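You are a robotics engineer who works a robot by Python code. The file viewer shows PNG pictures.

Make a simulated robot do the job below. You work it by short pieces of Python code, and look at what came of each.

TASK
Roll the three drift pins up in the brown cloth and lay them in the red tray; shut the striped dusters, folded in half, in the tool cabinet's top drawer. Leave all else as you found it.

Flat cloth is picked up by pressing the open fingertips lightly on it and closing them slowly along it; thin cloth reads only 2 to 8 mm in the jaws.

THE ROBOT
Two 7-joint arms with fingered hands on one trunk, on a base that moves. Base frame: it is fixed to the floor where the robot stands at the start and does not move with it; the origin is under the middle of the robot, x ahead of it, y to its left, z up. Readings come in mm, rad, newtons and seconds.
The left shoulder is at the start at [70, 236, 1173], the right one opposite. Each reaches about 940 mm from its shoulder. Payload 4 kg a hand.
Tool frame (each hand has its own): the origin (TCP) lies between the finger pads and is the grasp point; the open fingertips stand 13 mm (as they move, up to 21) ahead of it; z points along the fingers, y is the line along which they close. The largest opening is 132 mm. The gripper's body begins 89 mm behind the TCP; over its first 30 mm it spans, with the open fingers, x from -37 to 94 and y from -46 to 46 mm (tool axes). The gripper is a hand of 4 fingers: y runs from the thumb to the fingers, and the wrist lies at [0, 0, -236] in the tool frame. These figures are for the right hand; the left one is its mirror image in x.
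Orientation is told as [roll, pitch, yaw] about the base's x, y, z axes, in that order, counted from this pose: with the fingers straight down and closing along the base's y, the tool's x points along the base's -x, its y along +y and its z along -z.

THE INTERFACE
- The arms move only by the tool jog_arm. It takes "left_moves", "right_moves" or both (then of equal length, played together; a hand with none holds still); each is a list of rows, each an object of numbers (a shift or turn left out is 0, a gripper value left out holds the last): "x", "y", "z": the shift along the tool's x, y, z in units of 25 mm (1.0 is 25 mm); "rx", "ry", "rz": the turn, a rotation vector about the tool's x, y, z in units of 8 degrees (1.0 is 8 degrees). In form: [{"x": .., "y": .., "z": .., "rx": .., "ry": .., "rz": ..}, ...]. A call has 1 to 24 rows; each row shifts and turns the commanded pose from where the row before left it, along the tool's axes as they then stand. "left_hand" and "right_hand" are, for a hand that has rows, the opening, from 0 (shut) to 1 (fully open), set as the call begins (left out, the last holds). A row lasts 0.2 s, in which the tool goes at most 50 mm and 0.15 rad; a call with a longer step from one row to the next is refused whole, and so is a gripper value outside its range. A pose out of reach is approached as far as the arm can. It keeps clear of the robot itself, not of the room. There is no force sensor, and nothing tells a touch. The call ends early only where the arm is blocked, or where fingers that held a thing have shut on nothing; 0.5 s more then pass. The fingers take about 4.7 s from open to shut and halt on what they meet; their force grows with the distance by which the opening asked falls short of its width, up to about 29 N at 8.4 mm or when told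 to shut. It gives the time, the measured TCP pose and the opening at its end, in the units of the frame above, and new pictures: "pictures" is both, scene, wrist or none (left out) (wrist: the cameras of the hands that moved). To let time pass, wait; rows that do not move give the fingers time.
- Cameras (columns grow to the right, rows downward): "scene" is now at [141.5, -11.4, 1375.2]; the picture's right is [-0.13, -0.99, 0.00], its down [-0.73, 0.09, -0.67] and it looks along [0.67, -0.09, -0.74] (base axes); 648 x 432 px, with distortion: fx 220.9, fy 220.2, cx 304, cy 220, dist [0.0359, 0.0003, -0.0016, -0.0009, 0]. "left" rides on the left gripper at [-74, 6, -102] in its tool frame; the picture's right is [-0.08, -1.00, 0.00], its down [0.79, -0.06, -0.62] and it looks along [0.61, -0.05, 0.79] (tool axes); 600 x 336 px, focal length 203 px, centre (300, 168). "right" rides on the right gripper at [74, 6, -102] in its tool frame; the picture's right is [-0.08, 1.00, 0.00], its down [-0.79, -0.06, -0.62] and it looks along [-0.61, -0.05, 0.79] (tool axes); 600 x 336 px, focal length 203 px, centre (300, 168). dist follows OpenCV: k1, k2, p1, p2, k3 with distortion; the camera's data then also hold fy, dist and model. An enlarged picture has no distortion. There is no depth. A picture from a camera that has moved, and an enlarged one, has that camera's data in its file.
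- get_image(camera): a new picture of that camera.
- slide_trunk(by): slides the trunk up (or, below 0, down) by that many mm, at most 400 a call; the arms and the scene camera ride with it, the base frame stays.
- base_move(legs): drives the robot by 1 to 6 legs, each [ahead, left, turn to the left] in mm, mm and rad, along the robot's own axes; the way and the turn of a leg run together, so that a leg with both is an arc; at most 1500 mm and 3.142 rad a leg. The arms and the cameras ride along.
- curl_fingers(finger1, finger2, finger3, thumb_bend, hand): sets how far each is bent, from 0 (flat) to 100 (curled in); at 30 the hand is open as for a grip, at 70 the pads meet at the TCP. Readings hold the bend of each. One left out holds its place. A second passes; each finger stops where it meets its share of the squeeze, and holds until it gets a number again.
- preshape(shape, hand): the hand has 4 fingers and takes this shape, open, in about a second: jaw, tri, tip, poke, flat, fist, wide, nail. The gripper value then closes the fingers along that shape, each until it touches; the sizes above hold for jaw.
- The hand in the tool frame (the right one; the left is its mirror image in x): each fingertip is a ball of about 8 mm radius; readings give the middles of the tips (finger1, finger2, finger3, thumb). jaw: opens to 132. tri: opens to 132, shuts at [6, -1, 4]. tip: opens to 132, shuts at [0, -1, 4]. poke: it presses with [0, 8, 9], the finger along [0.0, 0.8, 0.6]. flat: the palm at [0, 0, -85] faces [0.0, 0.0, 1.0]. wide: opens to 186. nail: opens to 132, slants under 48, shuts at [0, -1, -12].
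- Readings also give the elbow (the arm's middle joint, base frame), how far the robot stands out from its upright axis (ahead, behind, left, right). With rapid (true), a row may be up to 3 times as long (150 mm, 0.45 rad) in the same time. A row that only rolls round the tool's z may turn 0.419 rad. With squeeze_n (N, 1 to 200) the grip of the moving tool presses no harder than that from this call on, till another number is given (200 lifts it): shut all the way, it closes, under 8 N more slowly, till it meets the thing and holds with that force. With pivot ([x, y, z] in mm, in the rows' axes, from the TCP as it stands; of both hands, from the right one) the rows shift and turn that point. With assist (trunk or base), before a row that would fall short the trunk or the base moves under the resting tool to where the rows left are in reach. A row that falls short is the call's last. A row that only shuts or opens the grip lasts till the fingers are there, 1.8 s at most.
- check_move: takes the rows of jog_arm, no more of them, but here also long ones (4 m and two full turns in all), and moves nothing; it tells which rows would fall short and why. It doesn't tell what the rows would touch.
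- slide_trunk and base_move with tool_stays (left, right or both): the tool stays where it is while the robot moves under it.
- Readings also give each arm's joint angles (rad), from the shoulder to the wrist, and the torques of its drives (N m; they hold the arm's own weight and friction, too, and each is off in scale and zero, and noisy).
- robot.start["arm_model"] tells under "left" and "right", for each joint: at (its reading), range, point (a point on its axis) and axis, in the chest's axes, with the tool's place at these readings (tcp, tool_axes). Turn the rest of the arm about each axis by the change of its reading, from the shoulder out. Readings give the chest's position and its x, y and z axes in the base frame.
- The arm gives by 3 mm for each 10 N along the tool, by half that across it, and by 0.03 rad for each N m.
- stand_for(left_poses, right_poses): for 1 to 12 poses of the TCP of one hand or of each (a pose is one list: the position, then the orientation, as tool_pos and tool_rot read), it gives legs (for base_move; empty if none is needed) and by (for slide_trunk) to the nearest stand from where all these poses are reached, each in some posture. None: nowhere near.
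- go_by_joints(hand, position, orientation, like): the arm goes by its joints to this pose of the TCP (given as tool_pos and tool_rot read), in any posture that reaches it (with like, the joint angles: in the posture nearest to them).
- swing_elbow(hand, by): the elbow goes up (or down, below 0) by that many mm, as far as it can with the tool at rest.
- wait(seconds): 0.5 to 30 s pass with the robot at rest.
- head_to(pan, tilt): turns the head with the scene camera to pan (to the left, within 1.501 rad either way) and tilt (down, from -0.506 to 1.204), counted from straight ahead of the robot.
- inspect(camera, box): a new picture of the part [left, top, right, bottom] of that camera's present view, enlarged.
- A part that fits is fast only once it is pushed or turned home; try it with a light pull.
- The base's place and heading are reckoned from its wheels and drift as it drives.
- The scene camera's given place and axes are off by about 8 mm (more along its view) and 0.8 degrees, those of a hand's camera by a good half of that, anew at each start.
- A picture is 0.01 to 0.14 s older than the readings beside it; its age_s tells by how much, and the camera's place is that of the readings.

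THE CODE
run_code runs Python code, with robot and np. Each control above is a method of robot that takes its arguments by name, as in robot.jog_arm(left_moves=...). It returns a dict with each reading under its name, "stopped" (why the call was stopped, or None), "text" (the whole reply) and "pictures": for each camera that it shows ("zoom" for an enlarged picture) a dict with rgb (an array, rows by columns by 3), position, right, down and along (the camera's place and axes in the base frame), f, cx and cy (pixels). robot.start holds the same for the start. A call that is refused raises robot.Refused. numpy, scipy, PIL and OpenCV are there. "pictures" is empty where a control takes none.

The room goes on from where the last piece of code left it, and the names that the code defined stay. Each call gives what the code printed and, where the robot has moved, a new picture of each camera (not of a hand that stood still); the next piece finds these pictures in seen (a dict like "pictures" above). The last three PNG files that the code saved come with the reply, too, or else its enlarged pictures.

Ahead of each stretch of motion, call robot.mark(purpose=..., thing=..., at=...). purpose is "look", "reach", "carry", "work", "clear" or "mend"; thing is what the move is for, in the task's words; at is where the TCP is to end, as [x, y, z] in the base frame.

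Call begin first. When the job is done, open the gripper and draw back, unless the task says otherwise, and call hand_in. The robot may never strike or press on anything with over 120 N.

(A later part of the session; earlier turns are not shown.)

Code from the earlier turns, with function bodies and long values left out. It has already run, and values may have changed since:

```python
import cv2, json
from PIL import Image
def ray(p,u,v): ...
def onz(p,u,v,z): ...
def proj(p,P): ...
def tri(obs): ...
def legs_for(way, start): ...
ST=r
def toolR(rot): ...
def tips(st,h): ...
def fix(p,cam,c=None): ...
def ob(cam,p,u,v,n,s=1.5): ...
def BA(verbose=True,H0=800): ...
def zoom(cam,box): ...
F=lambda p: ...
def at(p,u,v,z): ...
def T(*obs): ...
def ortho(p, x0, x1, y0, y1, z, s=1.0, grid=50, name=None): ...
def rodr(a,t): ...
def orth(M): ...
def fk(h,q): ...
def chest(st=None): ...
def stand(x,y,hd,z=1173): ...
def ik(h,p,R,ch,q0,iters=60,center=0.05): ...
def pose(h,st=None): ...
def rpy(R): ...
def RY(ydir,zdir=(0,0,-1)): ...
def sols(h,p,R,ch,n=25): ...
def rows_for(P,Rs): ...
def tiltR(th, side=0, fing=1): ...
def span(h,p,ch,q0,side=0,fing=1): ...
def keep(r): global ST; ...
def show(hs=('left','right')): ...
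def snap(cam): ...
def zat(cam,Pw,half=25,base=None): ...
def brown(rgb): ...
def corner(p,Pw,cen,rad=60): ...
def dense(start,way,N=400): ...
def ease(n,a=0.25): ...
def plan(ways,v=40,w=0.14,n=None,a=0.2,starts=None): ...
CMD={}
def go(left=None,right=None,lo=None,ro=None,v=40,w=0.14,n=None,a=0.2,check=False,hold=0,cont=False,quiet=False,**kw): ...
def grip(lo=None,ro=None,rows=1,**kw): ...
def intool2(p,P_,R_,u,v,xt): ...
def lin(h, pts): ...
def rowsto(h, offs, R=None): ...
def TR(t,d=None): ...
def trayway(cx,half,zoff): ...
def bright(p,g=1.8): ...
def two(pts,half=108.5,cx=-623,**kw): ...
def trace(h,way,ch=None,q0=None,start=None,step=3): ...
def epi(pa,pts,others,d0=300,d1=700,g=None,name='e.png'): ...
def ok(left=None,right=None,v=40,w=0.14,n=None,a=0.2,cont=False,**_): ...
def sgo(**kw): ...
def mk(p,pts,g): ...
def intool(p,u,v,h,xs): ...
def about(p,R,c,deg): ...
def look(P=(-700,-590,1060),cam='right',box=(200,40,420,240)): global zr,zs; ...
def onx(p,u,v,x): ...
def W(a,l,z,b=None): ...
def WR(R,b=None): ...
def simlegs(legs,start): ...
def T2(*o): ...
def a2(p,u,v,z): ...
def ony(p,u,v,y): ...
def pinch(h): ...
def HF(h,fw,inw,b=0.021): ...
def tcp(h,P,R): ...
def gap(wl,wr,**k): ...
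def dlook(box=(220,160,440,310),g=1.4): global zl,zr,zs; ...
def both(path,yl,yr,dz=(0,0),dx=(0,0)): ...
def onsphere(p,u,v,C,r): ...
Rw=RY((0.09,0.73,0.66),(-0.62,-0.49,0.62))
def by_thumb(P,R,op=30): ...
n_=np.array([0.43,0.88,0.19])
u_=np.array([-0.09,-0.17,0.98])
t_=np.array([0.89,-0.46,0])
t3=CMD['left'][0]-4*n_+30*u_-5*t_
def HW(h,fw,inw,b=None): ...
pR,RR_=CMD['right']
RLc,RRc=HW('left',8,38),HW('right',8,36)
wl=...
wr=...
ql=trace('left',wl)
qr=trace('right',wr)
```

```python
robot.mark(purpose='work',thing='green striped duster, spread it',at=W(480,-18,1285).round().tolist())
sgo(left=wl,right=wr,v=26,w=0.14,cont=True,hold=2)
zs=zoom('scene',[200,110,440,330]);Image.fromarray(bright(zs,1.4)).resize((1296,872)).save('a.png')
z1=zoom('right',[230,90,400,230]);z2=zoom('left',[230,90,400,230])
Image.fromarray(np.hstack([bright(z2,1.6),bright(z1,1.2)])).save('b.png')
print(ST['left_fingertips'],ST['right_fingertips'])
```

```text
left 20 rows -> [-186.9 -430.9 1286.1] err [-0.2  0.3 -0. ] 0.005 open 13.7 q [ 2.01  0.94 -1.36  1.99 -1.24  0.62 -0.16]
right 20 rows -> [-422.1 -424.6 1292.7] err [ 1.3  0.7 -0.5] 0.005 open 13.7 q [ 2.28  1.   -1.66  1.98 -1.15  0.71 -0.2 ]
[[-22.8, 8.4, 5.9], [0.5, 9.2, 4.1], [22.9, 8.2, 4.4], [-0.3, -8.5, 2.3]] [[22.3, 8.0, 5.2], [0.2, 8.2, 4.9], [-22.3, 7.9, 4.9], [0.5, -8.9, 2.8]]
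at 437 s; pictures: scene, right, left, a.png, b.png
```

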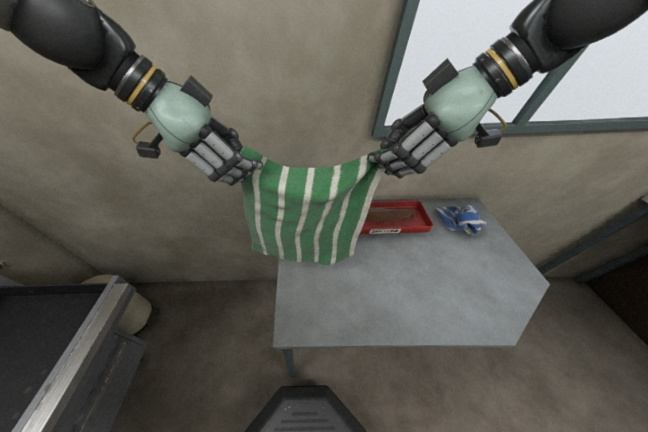

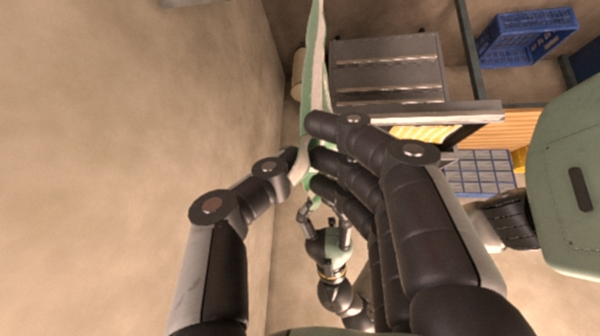

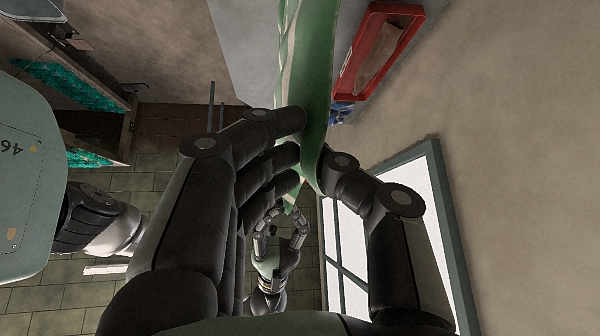

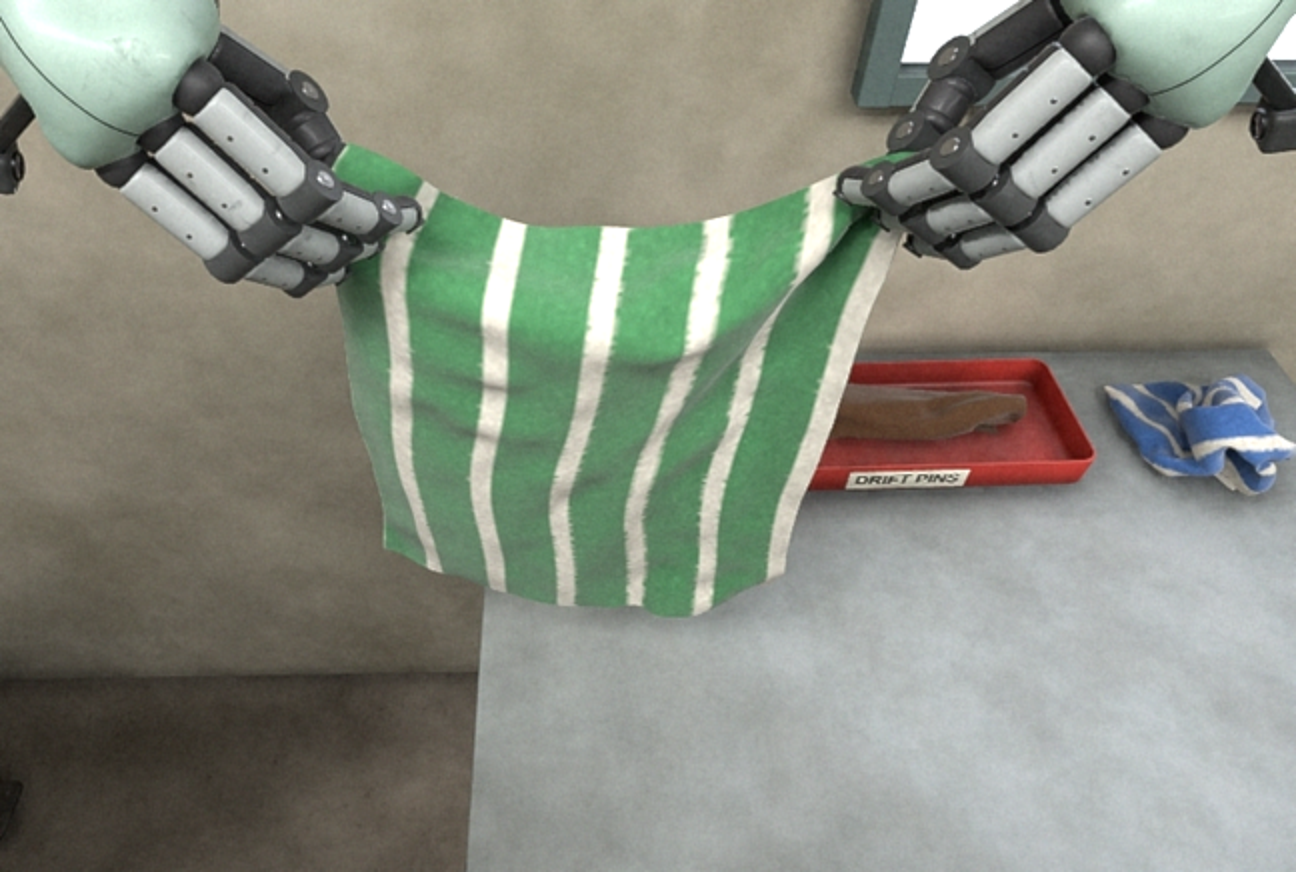

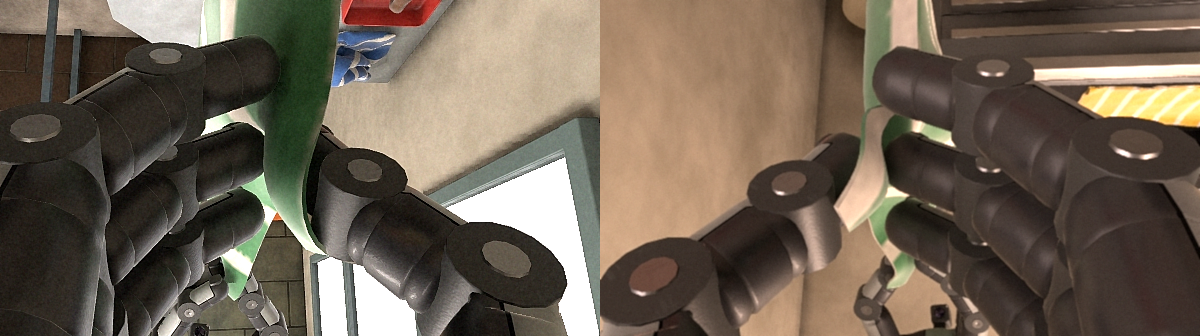

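```python
ZBlue=zat('scene',(-980,-700,830),half=24);Image.fromarray(bright(ZBlue,1.4)).save('c.png')
b0=ST['robot x, y, heading']
for way in ([(-90,62,0.0)],[(-200,80,-0.85),(-90,62,0.0)]):
    L=legs_for(way,b0);tr=simlegs(L,b0);d=np.hypot(tr[:,0]+217,tr[:,1]+288).min();print(np.round(L,2).tolist(),d)
    if d>322: break
robot.mark(purpose='carry',thing='green striped duster, to the top drawer',at=[390,45,1285])
r=keep(robot.base_move(legs=L));CMD.clear();show()
zs=zoom('scene',[190,150,520,380]);Image.fromarray(bright(zs,1.5)).resize((1296,872)).save('a.png')
```

```text
[[134.94, 156.42, 1.6]] 306.16226737858324
[[-2.03, 82.39, 0.75], [110.95, 29.85, 0.85]] 342.44202464940713
left [ 383.7  184.8 1285.8] z [ 0.13 -0.61 -0.78] y [-0.99 -0.11 -0.09] open 13.7 q [ 2.01  0.94 -1.36  1.99 -1.24  0.61 -0.16]
right [ 393.5  -49.8 1292.5] z [ 0.09  0.59 -0.8 ] y [-1.    0.03 -0.1 ] open 13.7 q [ 2.28  1.   -1.66  1.98 -1.15  0.71 -0.2 ]
t 443.1 base [-92.8, 63.5, 0.046] chest [-86.2, 64.2, 1298.6]
at 443 s; pictures: scene, right, left, c.png, a.png
```

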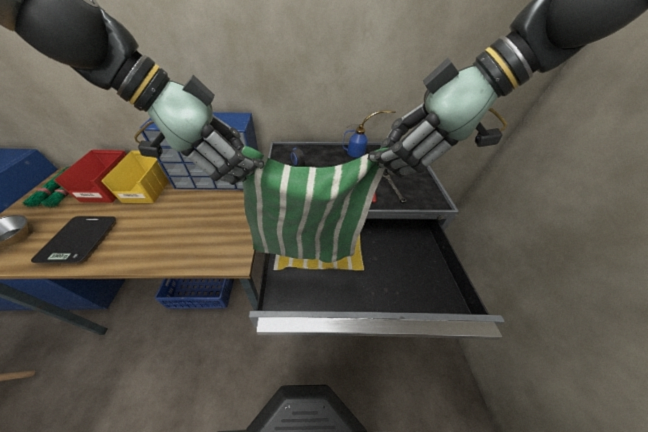

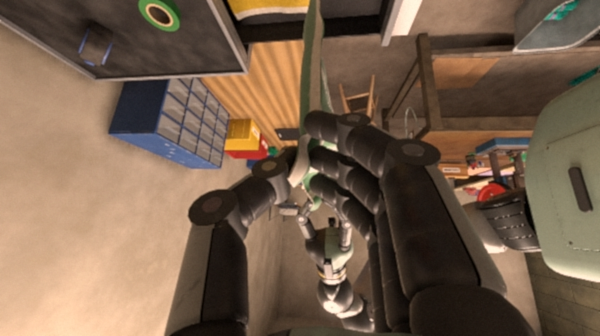

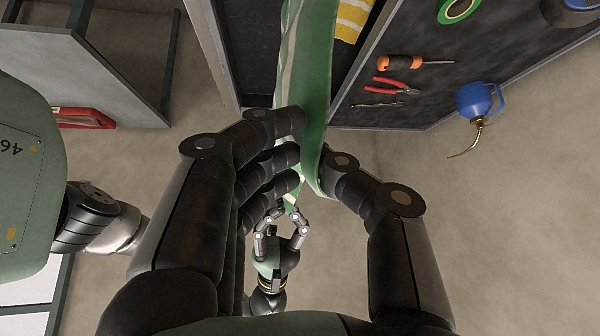

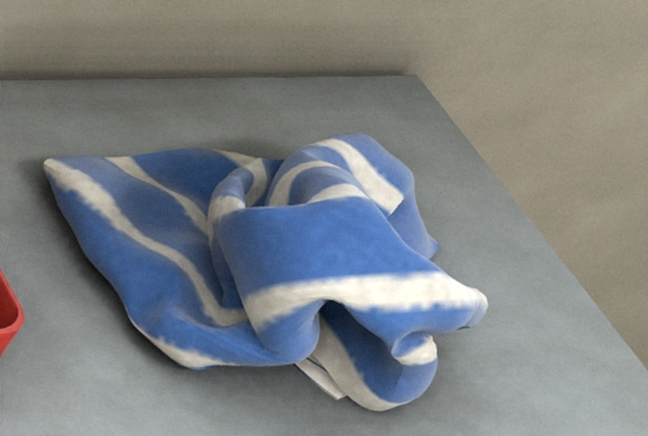

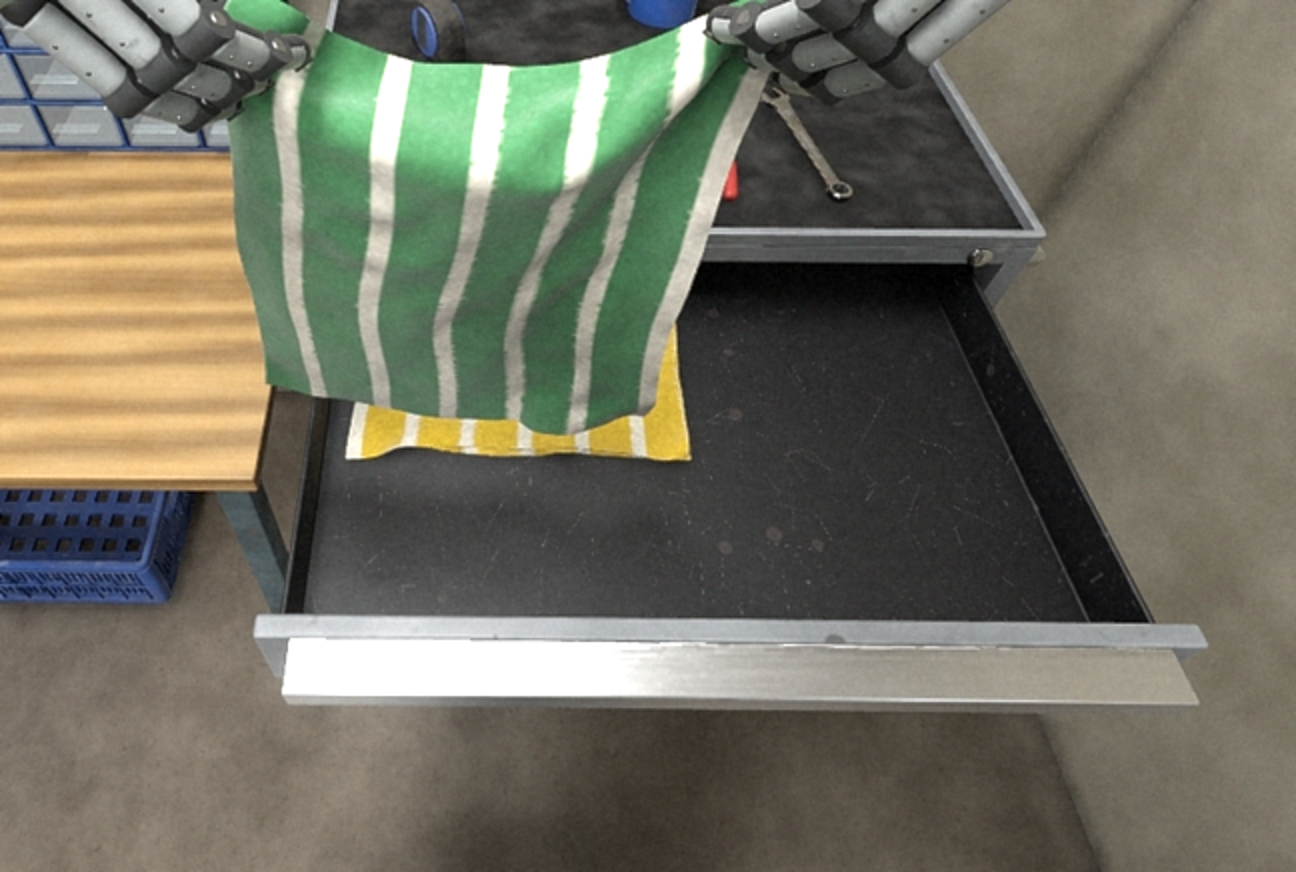

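```python
print('handle front',a2(zs,282,696,925),a2(zs,1198,703,925))
print('panel inner top',a2(zs,258,617,928),a2(zs,1197,626,928))
print('cab top R',a2(zs,1046,237,968),a2(zs,712,235,968))
print('yellow',a2(zs,346,459,857),a2(zs,690,460,856),a2(zs,560,455,858))
print('left wall foot',a2(zs,304,612,853),a2(zs,332,402,853),'right foot',a2(zs,1088,620,853),a2(zs,945,300,853))
for u,v in ((267,383),(320,397),(450,418),(575,433),(655,412)):
    print(onx(zs,u/2,v/2,390),onx(zs,u/2,v/2,375))
zl=zoom('left',[220,0,400,100]);zr=zoom('right',[230,0,400,100]);Image.fromarray(np.hstack([bright(zl,1.6),bright(zr,1.2)])).save('b.png')
```

```text
handle front [204.  191.4 925. ] [ 217.4 -391.8  925. ]
panel inner top [251.7 215.4 928. ] [ 264.7 -414.5  928. ]
cab top R [ 586.5 -429.7  968. ] [ 580.3 -134.6  968. ]
yellow [410.4 182.5 857. ] [ 418.8 -113.7  856. ] [419.1  -1.8 858. ]
left wall foot [281.8 199.5 853. ] [469.8 203.  853. ] right foot [ 293.8 -396.5  853. ] [ 607.6 -396.9  853. ]
[ 390.   221.7 1002.6] [ 375.   215.  1025.4]
[390.  185.6 986. ] [ 375.   180.5 1009.5]
[390.   90.8 961.5] [375.   89.9 986.1]
[390.   -4.5 944.5] [375.   -1.2 969.9]
[390.  -59.8 977.1] [ 375.  -54. 1001.]
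at 445 s; pictures: b.png
```

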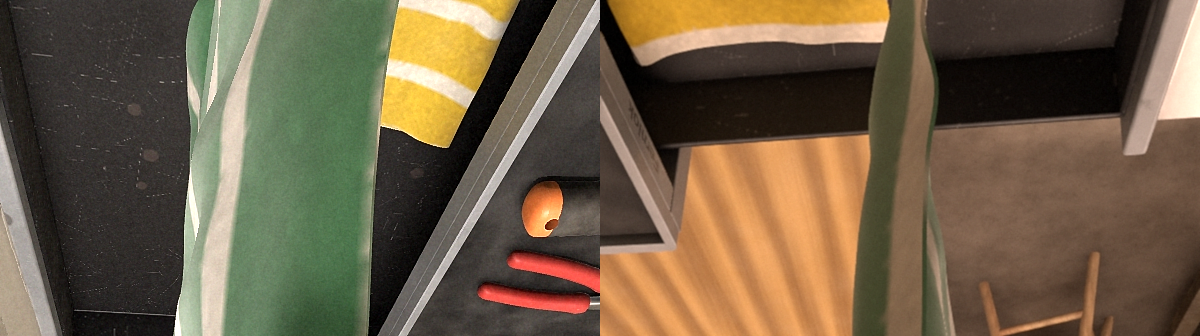

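```python
z2=zoom('scene',[220,130,410,280]);Image.fromarray(bright(z2,1.4)).resize((1296,872)).save('a.png')
print([(proj(F(z2),t)*2).round(0) for t in tips(ST,'left')],[(proj(F(z2),t)*2).round(0) for t in tips(ST,'right')])
def onplane(p,u,v,P0,n):
    o,d=ray(F(p),u,v);return (o+d*((np.array(P0)-o)@n)/(d@n))
pl_,pr_=[pose(h)[0]+4*pose(h)[1][:,2] for h in ('left','right')];print(pl_.round(0),pr_.round(0))
nn=np.array([1,0.042,0]);P0=(pl_+pr_)/2
im=np.zeros((520,420,3),np.uint8)
ys,zs_=np.meshgrid(np.arange(280,-140,-1.),np.arange(1400,880,-1.));X=P0[0]-(ys-P0[1])*0.042
q=F(z2);D=np.stack([X,ys,zs_],-1)-q['position'];w_=D@q['along']
im=cv2.remap(np.ascontiguousarray(bright(z2,1.4)),(q['cx']+q['f']*(D@q['right'])/w_).astype(np.float32),(q['cy']+q['f']*(D@q['down'])/w_).astype(np.float32),cv2.INTER_CUBIC)
for P in (pl_,pr_): cv2.circle(im,(int(280-P[1]),int(1400-P[2])),3,(255,0,0),1)
Image.fromarray(im).resize((840,1040)).save('b.png')
```

```text
[array([206., 264.]), array([249., 220.]), array([304., 182.]), array([250., 183.])] [array([1058.,  235.]), array([1011.,  200.]), array([960., 161.]), array([1009.,  159.])]
[ 384.  182. 1283.] [ 394.  -47. 1289.]
at 445 s; pictures: a.png, b.png
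```

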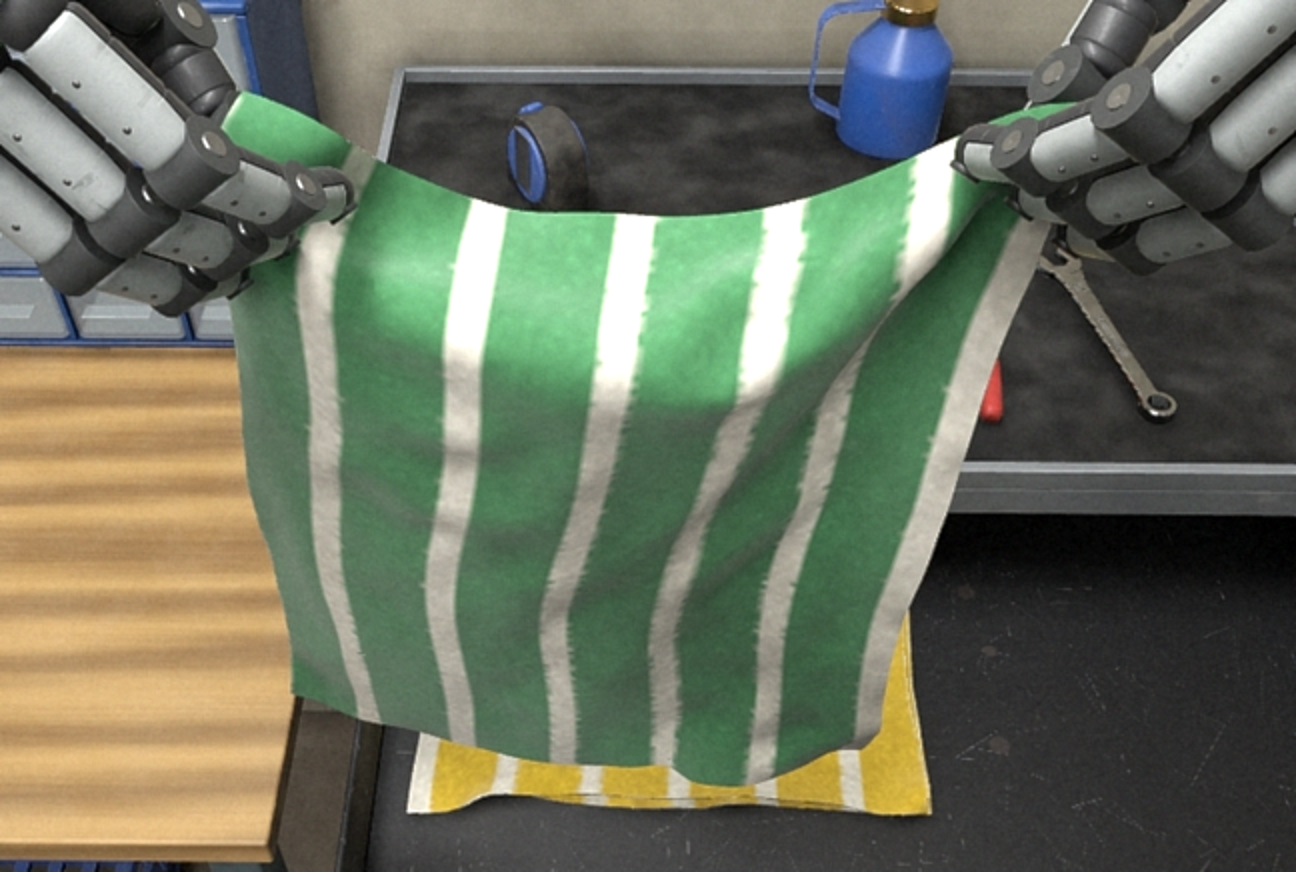

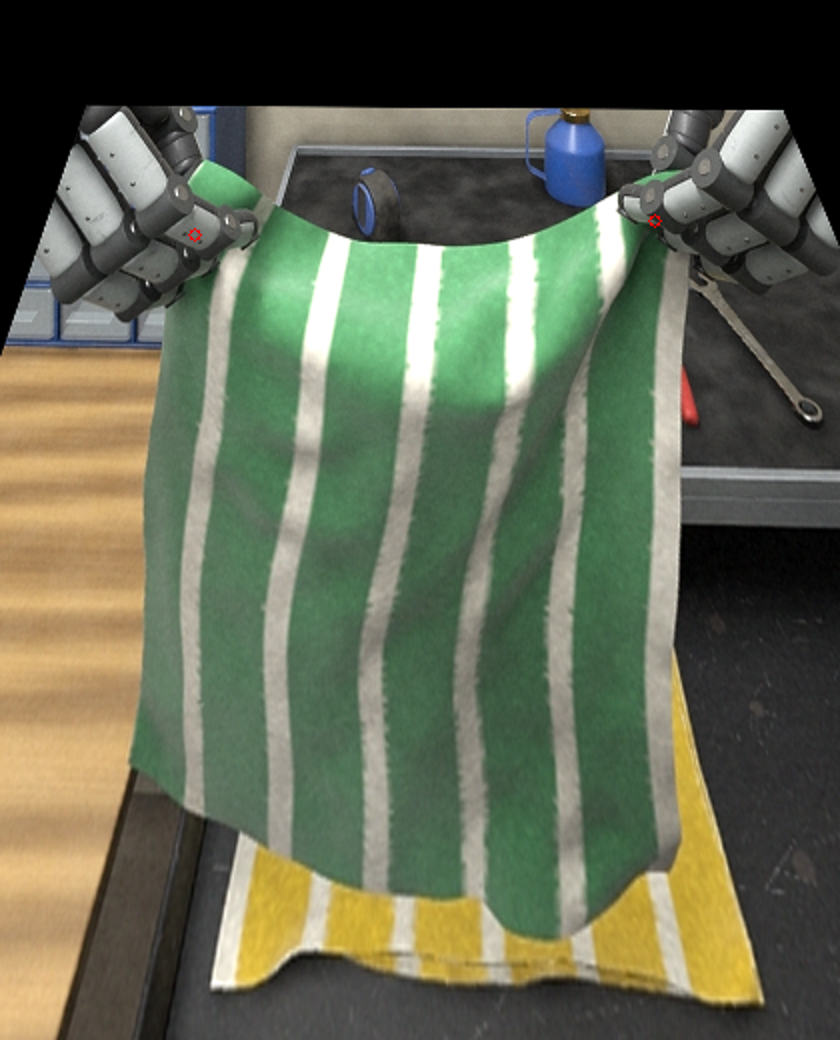

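```python
robot.mark(purpose='work',thing='green striped duster, lay its lower half in the drawer',at=[285,40,1030])
sgo(**both([(450,1262,6,33),(490,1200,5,27)],158,-82,dz=(-16,0),dx=(2,3)),v=20,cont=True,hold=2)
dlook((220,170,440,330))
zl=zoom('left',[190,0,390,112]);zr=zoom('right',[220,0,420,112])
Image.fromarray(bright(zl,2.0)).resize((1200,672)).save('b.png');Image.fromarray(bright(zr,1.4)).resize((1200,672)).save('c.png')
```

```text
left 11 rows -> [ 491.   159.3 1188.1] err [-0.7 -0.5  0.5] 0.0 open 13.7 q [ 1.98  0.61 -1.66  1.6  -1.23  0.51 -0.43]
right 11 rows -> [ 492.1  -84.4 1203.8] err [-0.6 -0.6  0.2] 0.002 open 13.7 q [ 2.15  0.81 -1.85  1.66 -1.21  0.63 -0.53]
at 449 s; pictures: scene, right, left, a.png, b.png, c.png
```

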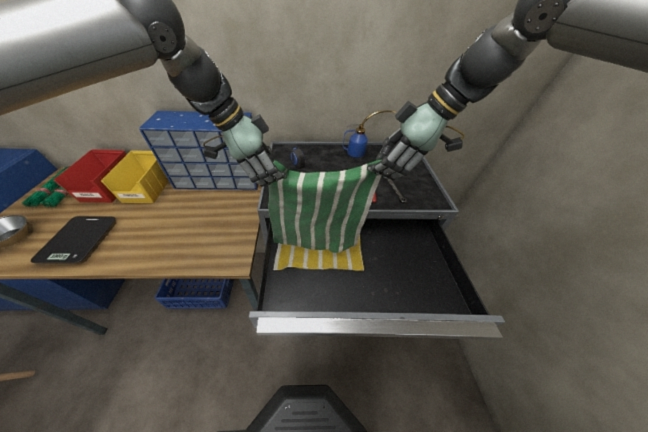

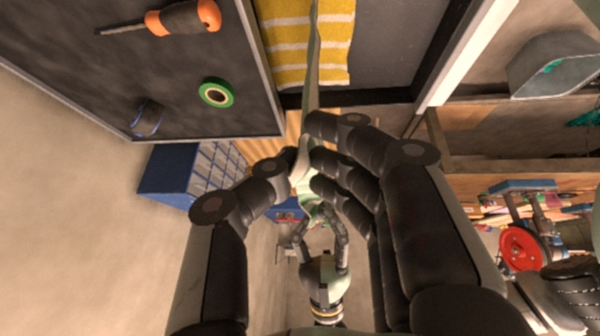

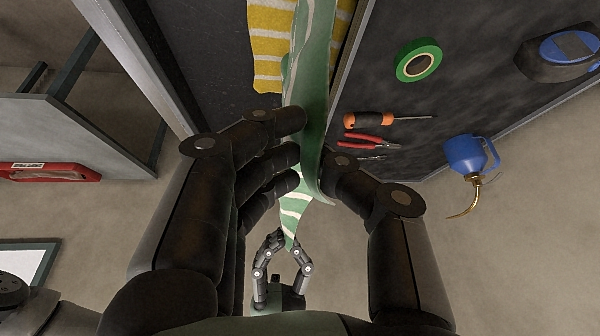

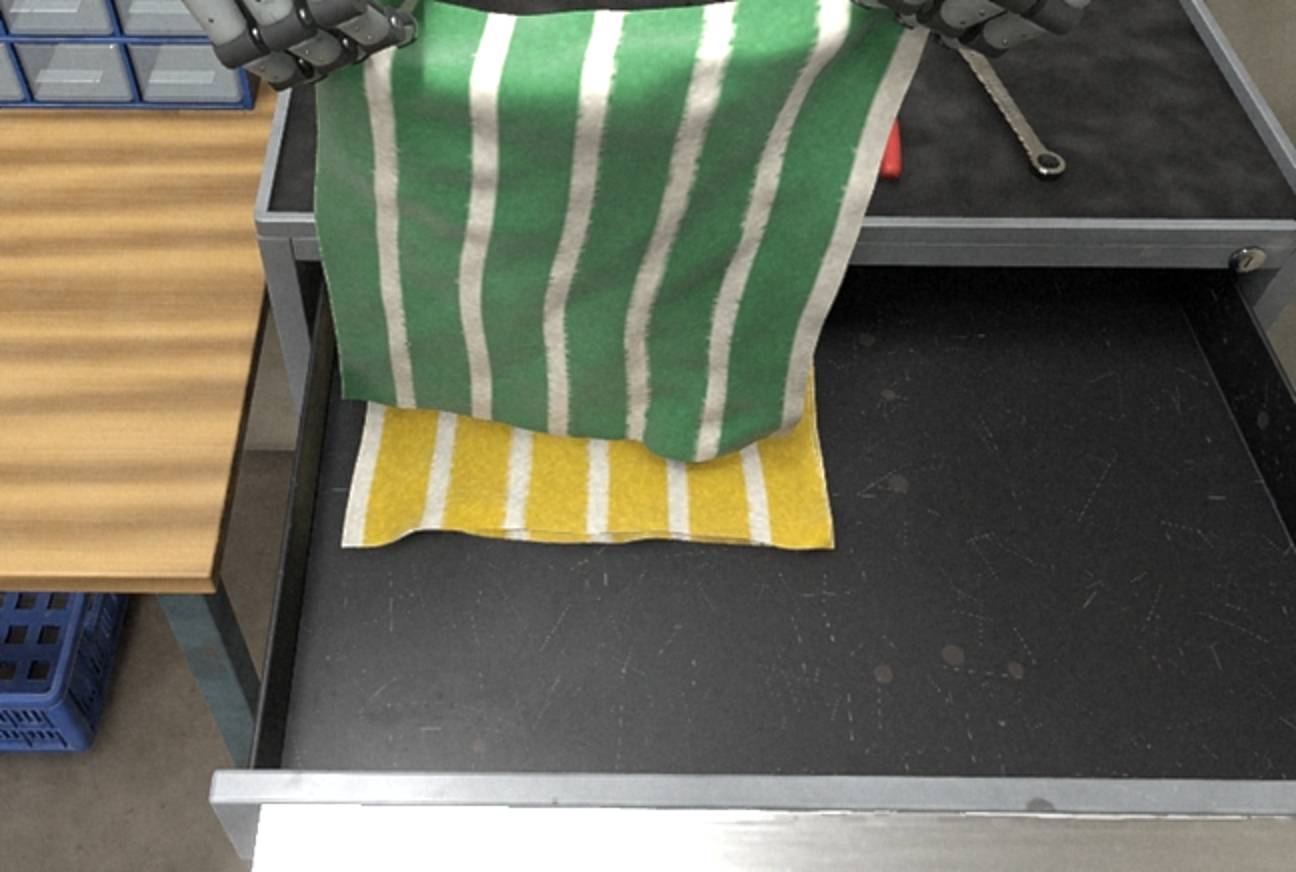

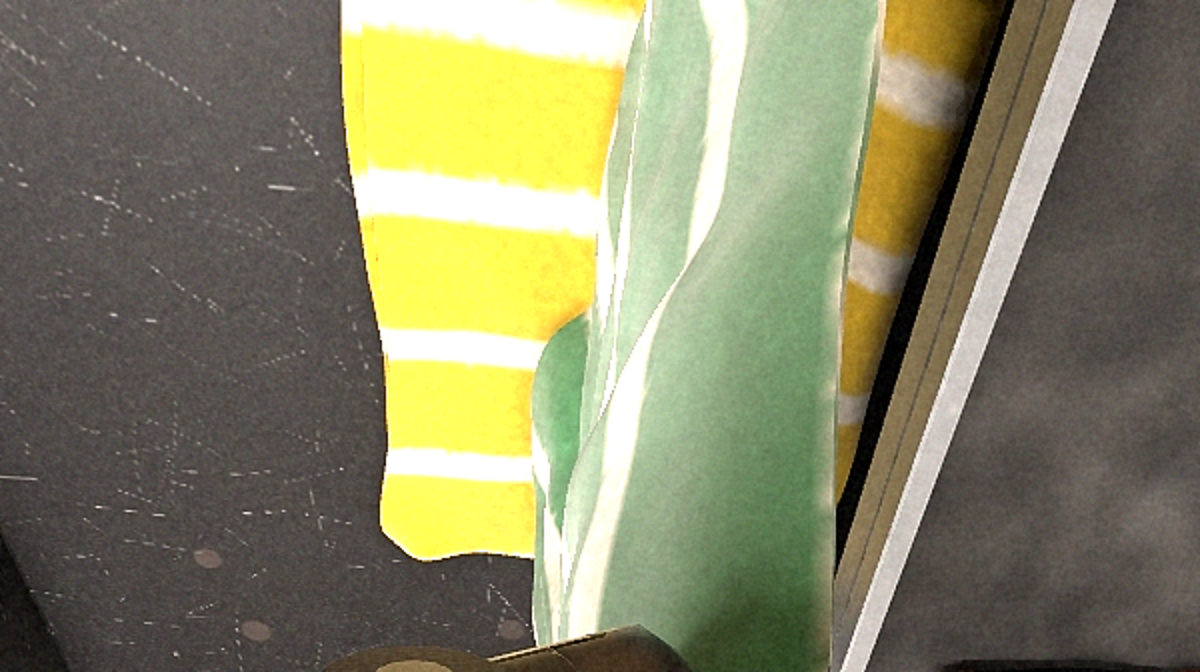

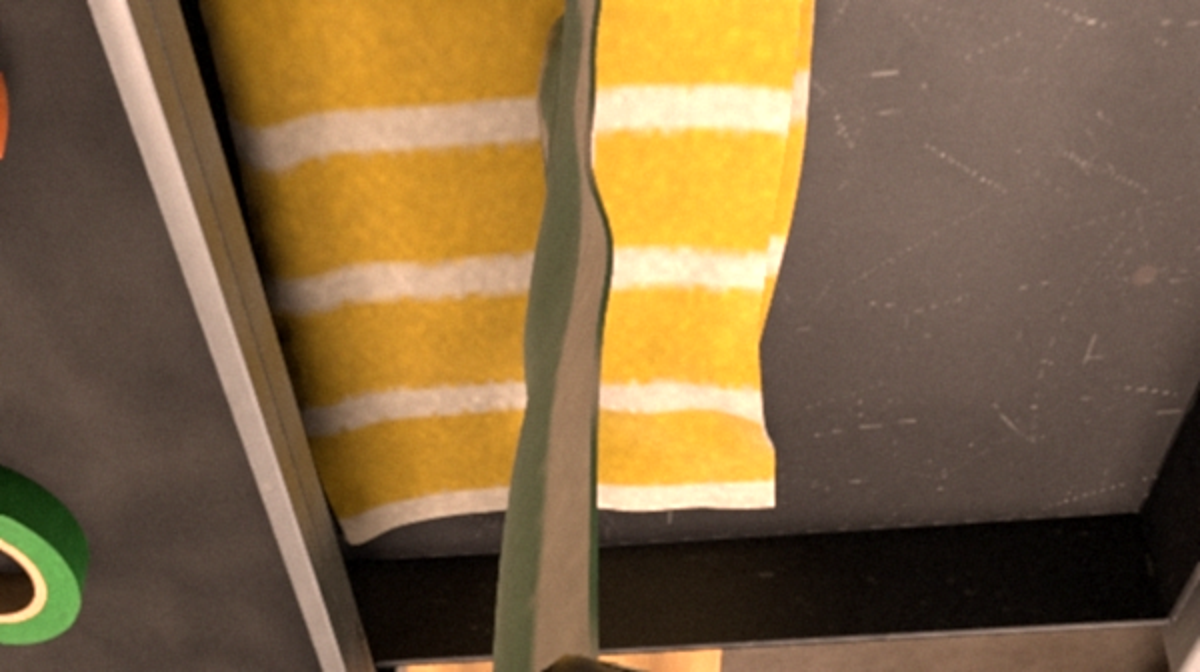

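```python
print('lobe',T2((zs,705,461),(zl,533,430)),T2((zs,650,450),(zl,560,325)))
for u,v in ((343,398),(405,408),(480,418),(558,435),(637,441),(707,460),(788,433)):
    print(onx(zs,u/2,v/2,490),onx(zs,u/2,v/2,505))
print('stripe3',[onx(zs,u/2,v/2,492) for u,v in ((607,15),(590,130),(556,300),(558,435))])
print('left edge',[onx(zs,u/2,v/2,500) for u,v in ((318,90),(318,230),(343,398))])
print('right edge',[onx(zs,u/2,v/2,490) for u,v in ((925,35),(860,230),(812,360),(800,425))])
```

```text
lobe (array([471.724, -41.217, 875.089]), array([5.2, 5.2])) (array([481.124,  -6.967, 868.405]), array([3.1, 3.1]))
[490.  187.3 900.1] [505.  191.3 879. ]
[490.  149.4 891. ] [505.  152.1 869.5]
[490.  102.6 882. ] [505.  103.7 860.3]
[490.   53.  865.1] [505.   52.5 842.8]
[490.    2.3 860.5] [505.   -0.1 838. ]
[490.  -44.9 840.3] [505.  -48.9 817.1]
[490.  -91.9 873.7] [505.  -97.5 851.7]
stripe3 [array([ 492. ,   40.9, 1190.5]), array([ 492. ,   45.1, 1123.2]), array([492. ,  57.9, 996.3]), array([492. ,  53. , 862.2])]
left edge [array([ 500. ,  175.5, 1138.2]), array([ 500. ,  187.2, 1040.8]), array([500., 190., 886.])]
right edge [array([ 490. ,  -98.7, 1184.2]), array([ 490. ,  -97.1, 1059.9]), array([490. , -92.9, 949.5]), array([490. , -97.8, 882.8])]
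at 449 s; pictures: none, as the robot has not moved
```

```python
sgo(**both([(450,1189,4,25),(410,1180,2,23),(375,1166,0,21),(330,1116,-3,18),(286,1058,-5,15)],152,-88,dz=(-22,0),dx=(1,3)),v=18,cont=True,hold=1)
dlook((220,190,440,340))
Image.fromarray(bright(zl,1.6)).resize((1200,672)).save('b.png');Image.fromarray(bright(zr,1.2)).resize((1200,672)).save('c.png')
```

```text
left 18 rows -> [ 286.3  152.7 1040.1] err [-1.  -0.3  0.3] 0.002 open 13.7 q [ 1.81  0.69 -1.69  2.26 -1.21  0.25  0.02]
right 18 rows -> [ 289.1  -89.8 1062.2] err [-0.3 -0.8  0.4] 0.004 open 13.7 q [ 2.04  0.99 -1.88  2.37 -1.2   0.36 -0.14]
at 454 s; pictures: scene, right, left, a.png, b.png, c.png
```

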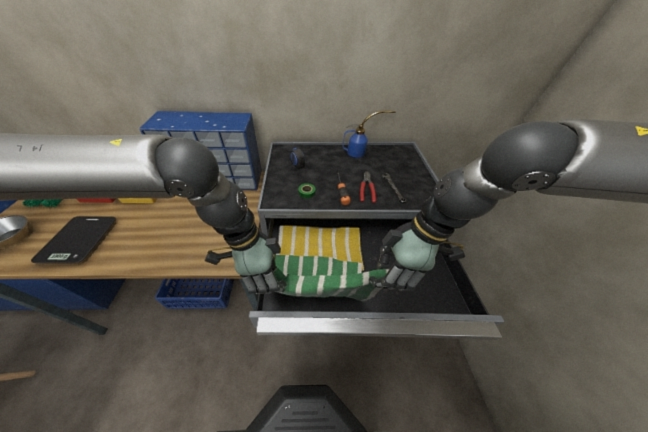

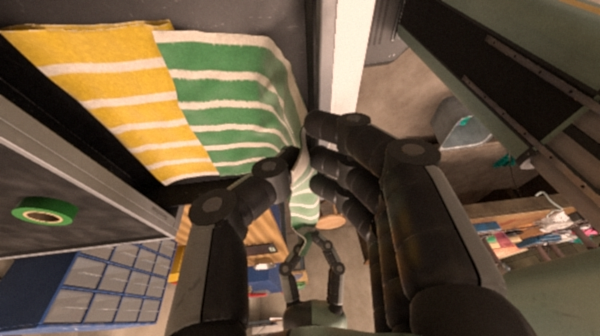

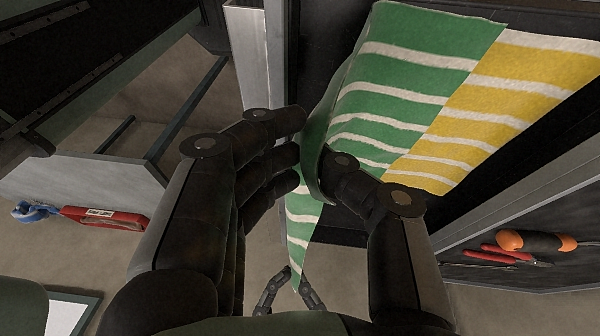

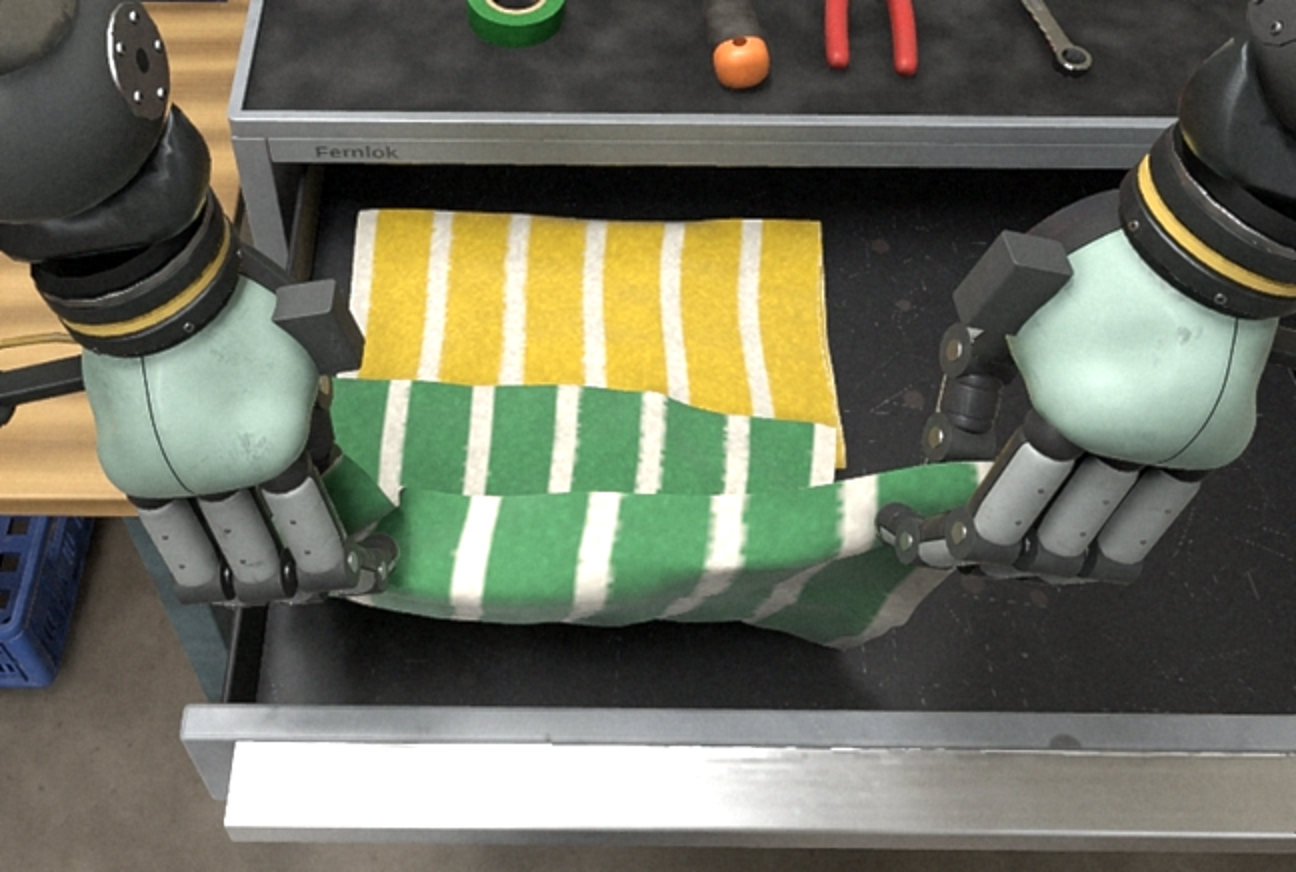

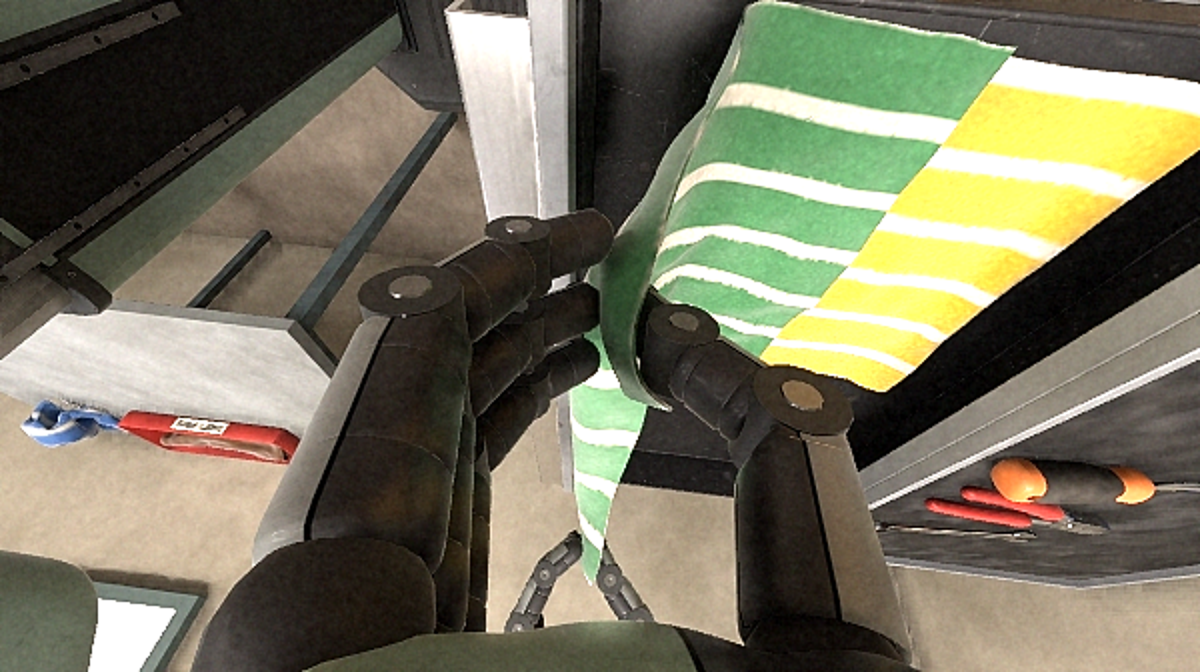

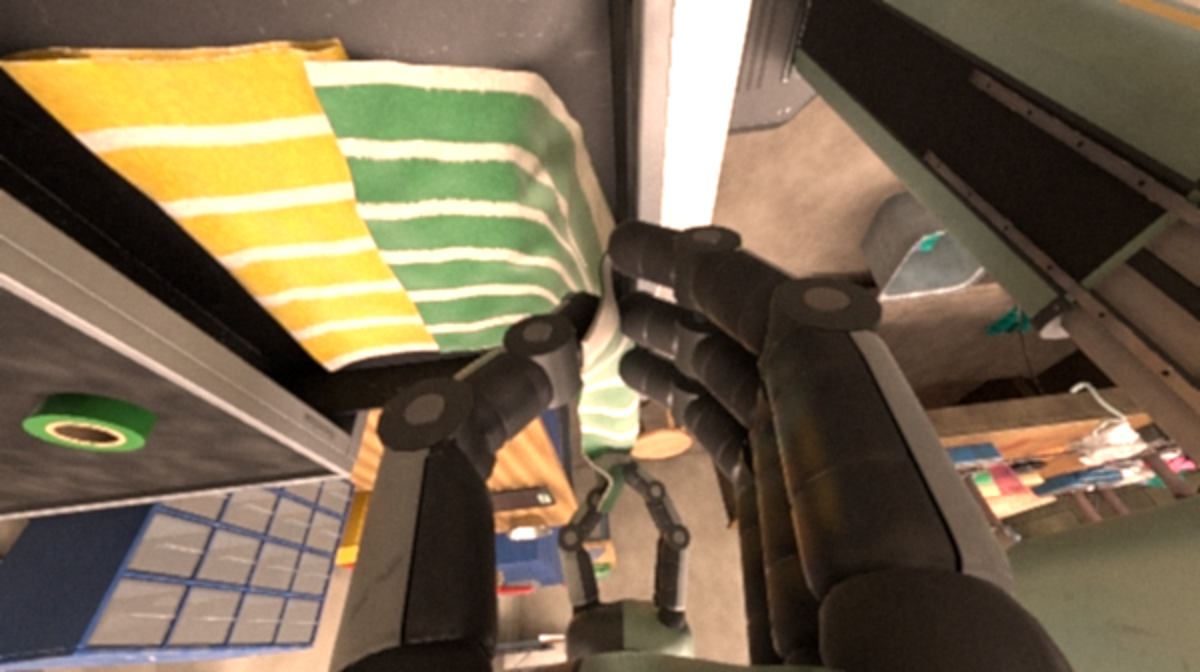

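```python
print('hem scene',[a2(zs,u,v,862) for u,v in ((335,378),(400,380),(568,386),(655,393),(738,415),(836,427))])
print('left cam: corner',a2(zl,1015,48,866),'bend',a2(zl,760,3,862),'stripe1',a2(zl,950,130,866),a2(zl,735,92,864))
print('right cam: corner',a2(zr,305,62,860),'bend',a2(zr,530,72,856))
print('yellow',a2(zs,360,210,862),a2(zs,821,222,862),a2(zs,846,467,856))
print('panel by left',a2(zl,570,100,932),'by right',a2(zr,640,100,928))
```

```text
hem scene [array([467.1, 181. , 862. ]), array([466.8, 142.4, 862. ]), array([465.6,  43.2, 862. ]), array([462.3,  -7.8, 862. ]), array([448.9, -55.1, 862. ]), array([ 442.6, -110.7,  862. ])]
left cam: corner [464.6 184.5 866. ] bend [339.2 189.5 862. ] stripe1 [463.2 144.7 866. ] [339.9 150.2 864. ]
right cam: corner [ 442.5 -106.2  860. ] bend [316.8 -90.2 856. ]
yellow [597.  179.5 862. ] [ 595.5 -122.6  862. ] [ 420.4 -114.3  856. ]
panel by left [257.  165.2 932. ] by right [260.4 -99.1 928. ]
at 454 s; pictures: none, as the robot has not moved
```

```python
Rl,Rr_=HF('left',-5,15),HF('right',-5,15)
sgo(left=[(tcp('left',(262,150,1062),Rl),Rl)],right=[(tcp('right',(276,-90,1064),Rr_),Rr_)],v=14,cont=True,hold=1)
dlook((220,190,440,340))
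Image.fromarray(bright(zl,1.6)).resize((1200,672)).save('b.png');Image.fromarray(bright(zr,1.2)).resize((1200,672)).save('c.png')
```

```text
left 4 rows -> [ 262.   150.6 1066.4] err [-0.3 -0.4  0.6] 0.002 open 13.7 q [ 1.86  0.7  -1.63  2.35 -1.23  0.3   0.12]
right 4 rows -> [ 275.6  -91.6 1067.3] err [-0.8 -0.6 -0.5] 0.005 open 13.7 q [ 2.08  1.01 -1.89  2.41 -1.19  0.38 -0.1 ]
at 455 s; pictures: scene, right, left, a.png, b.png, c.png
```

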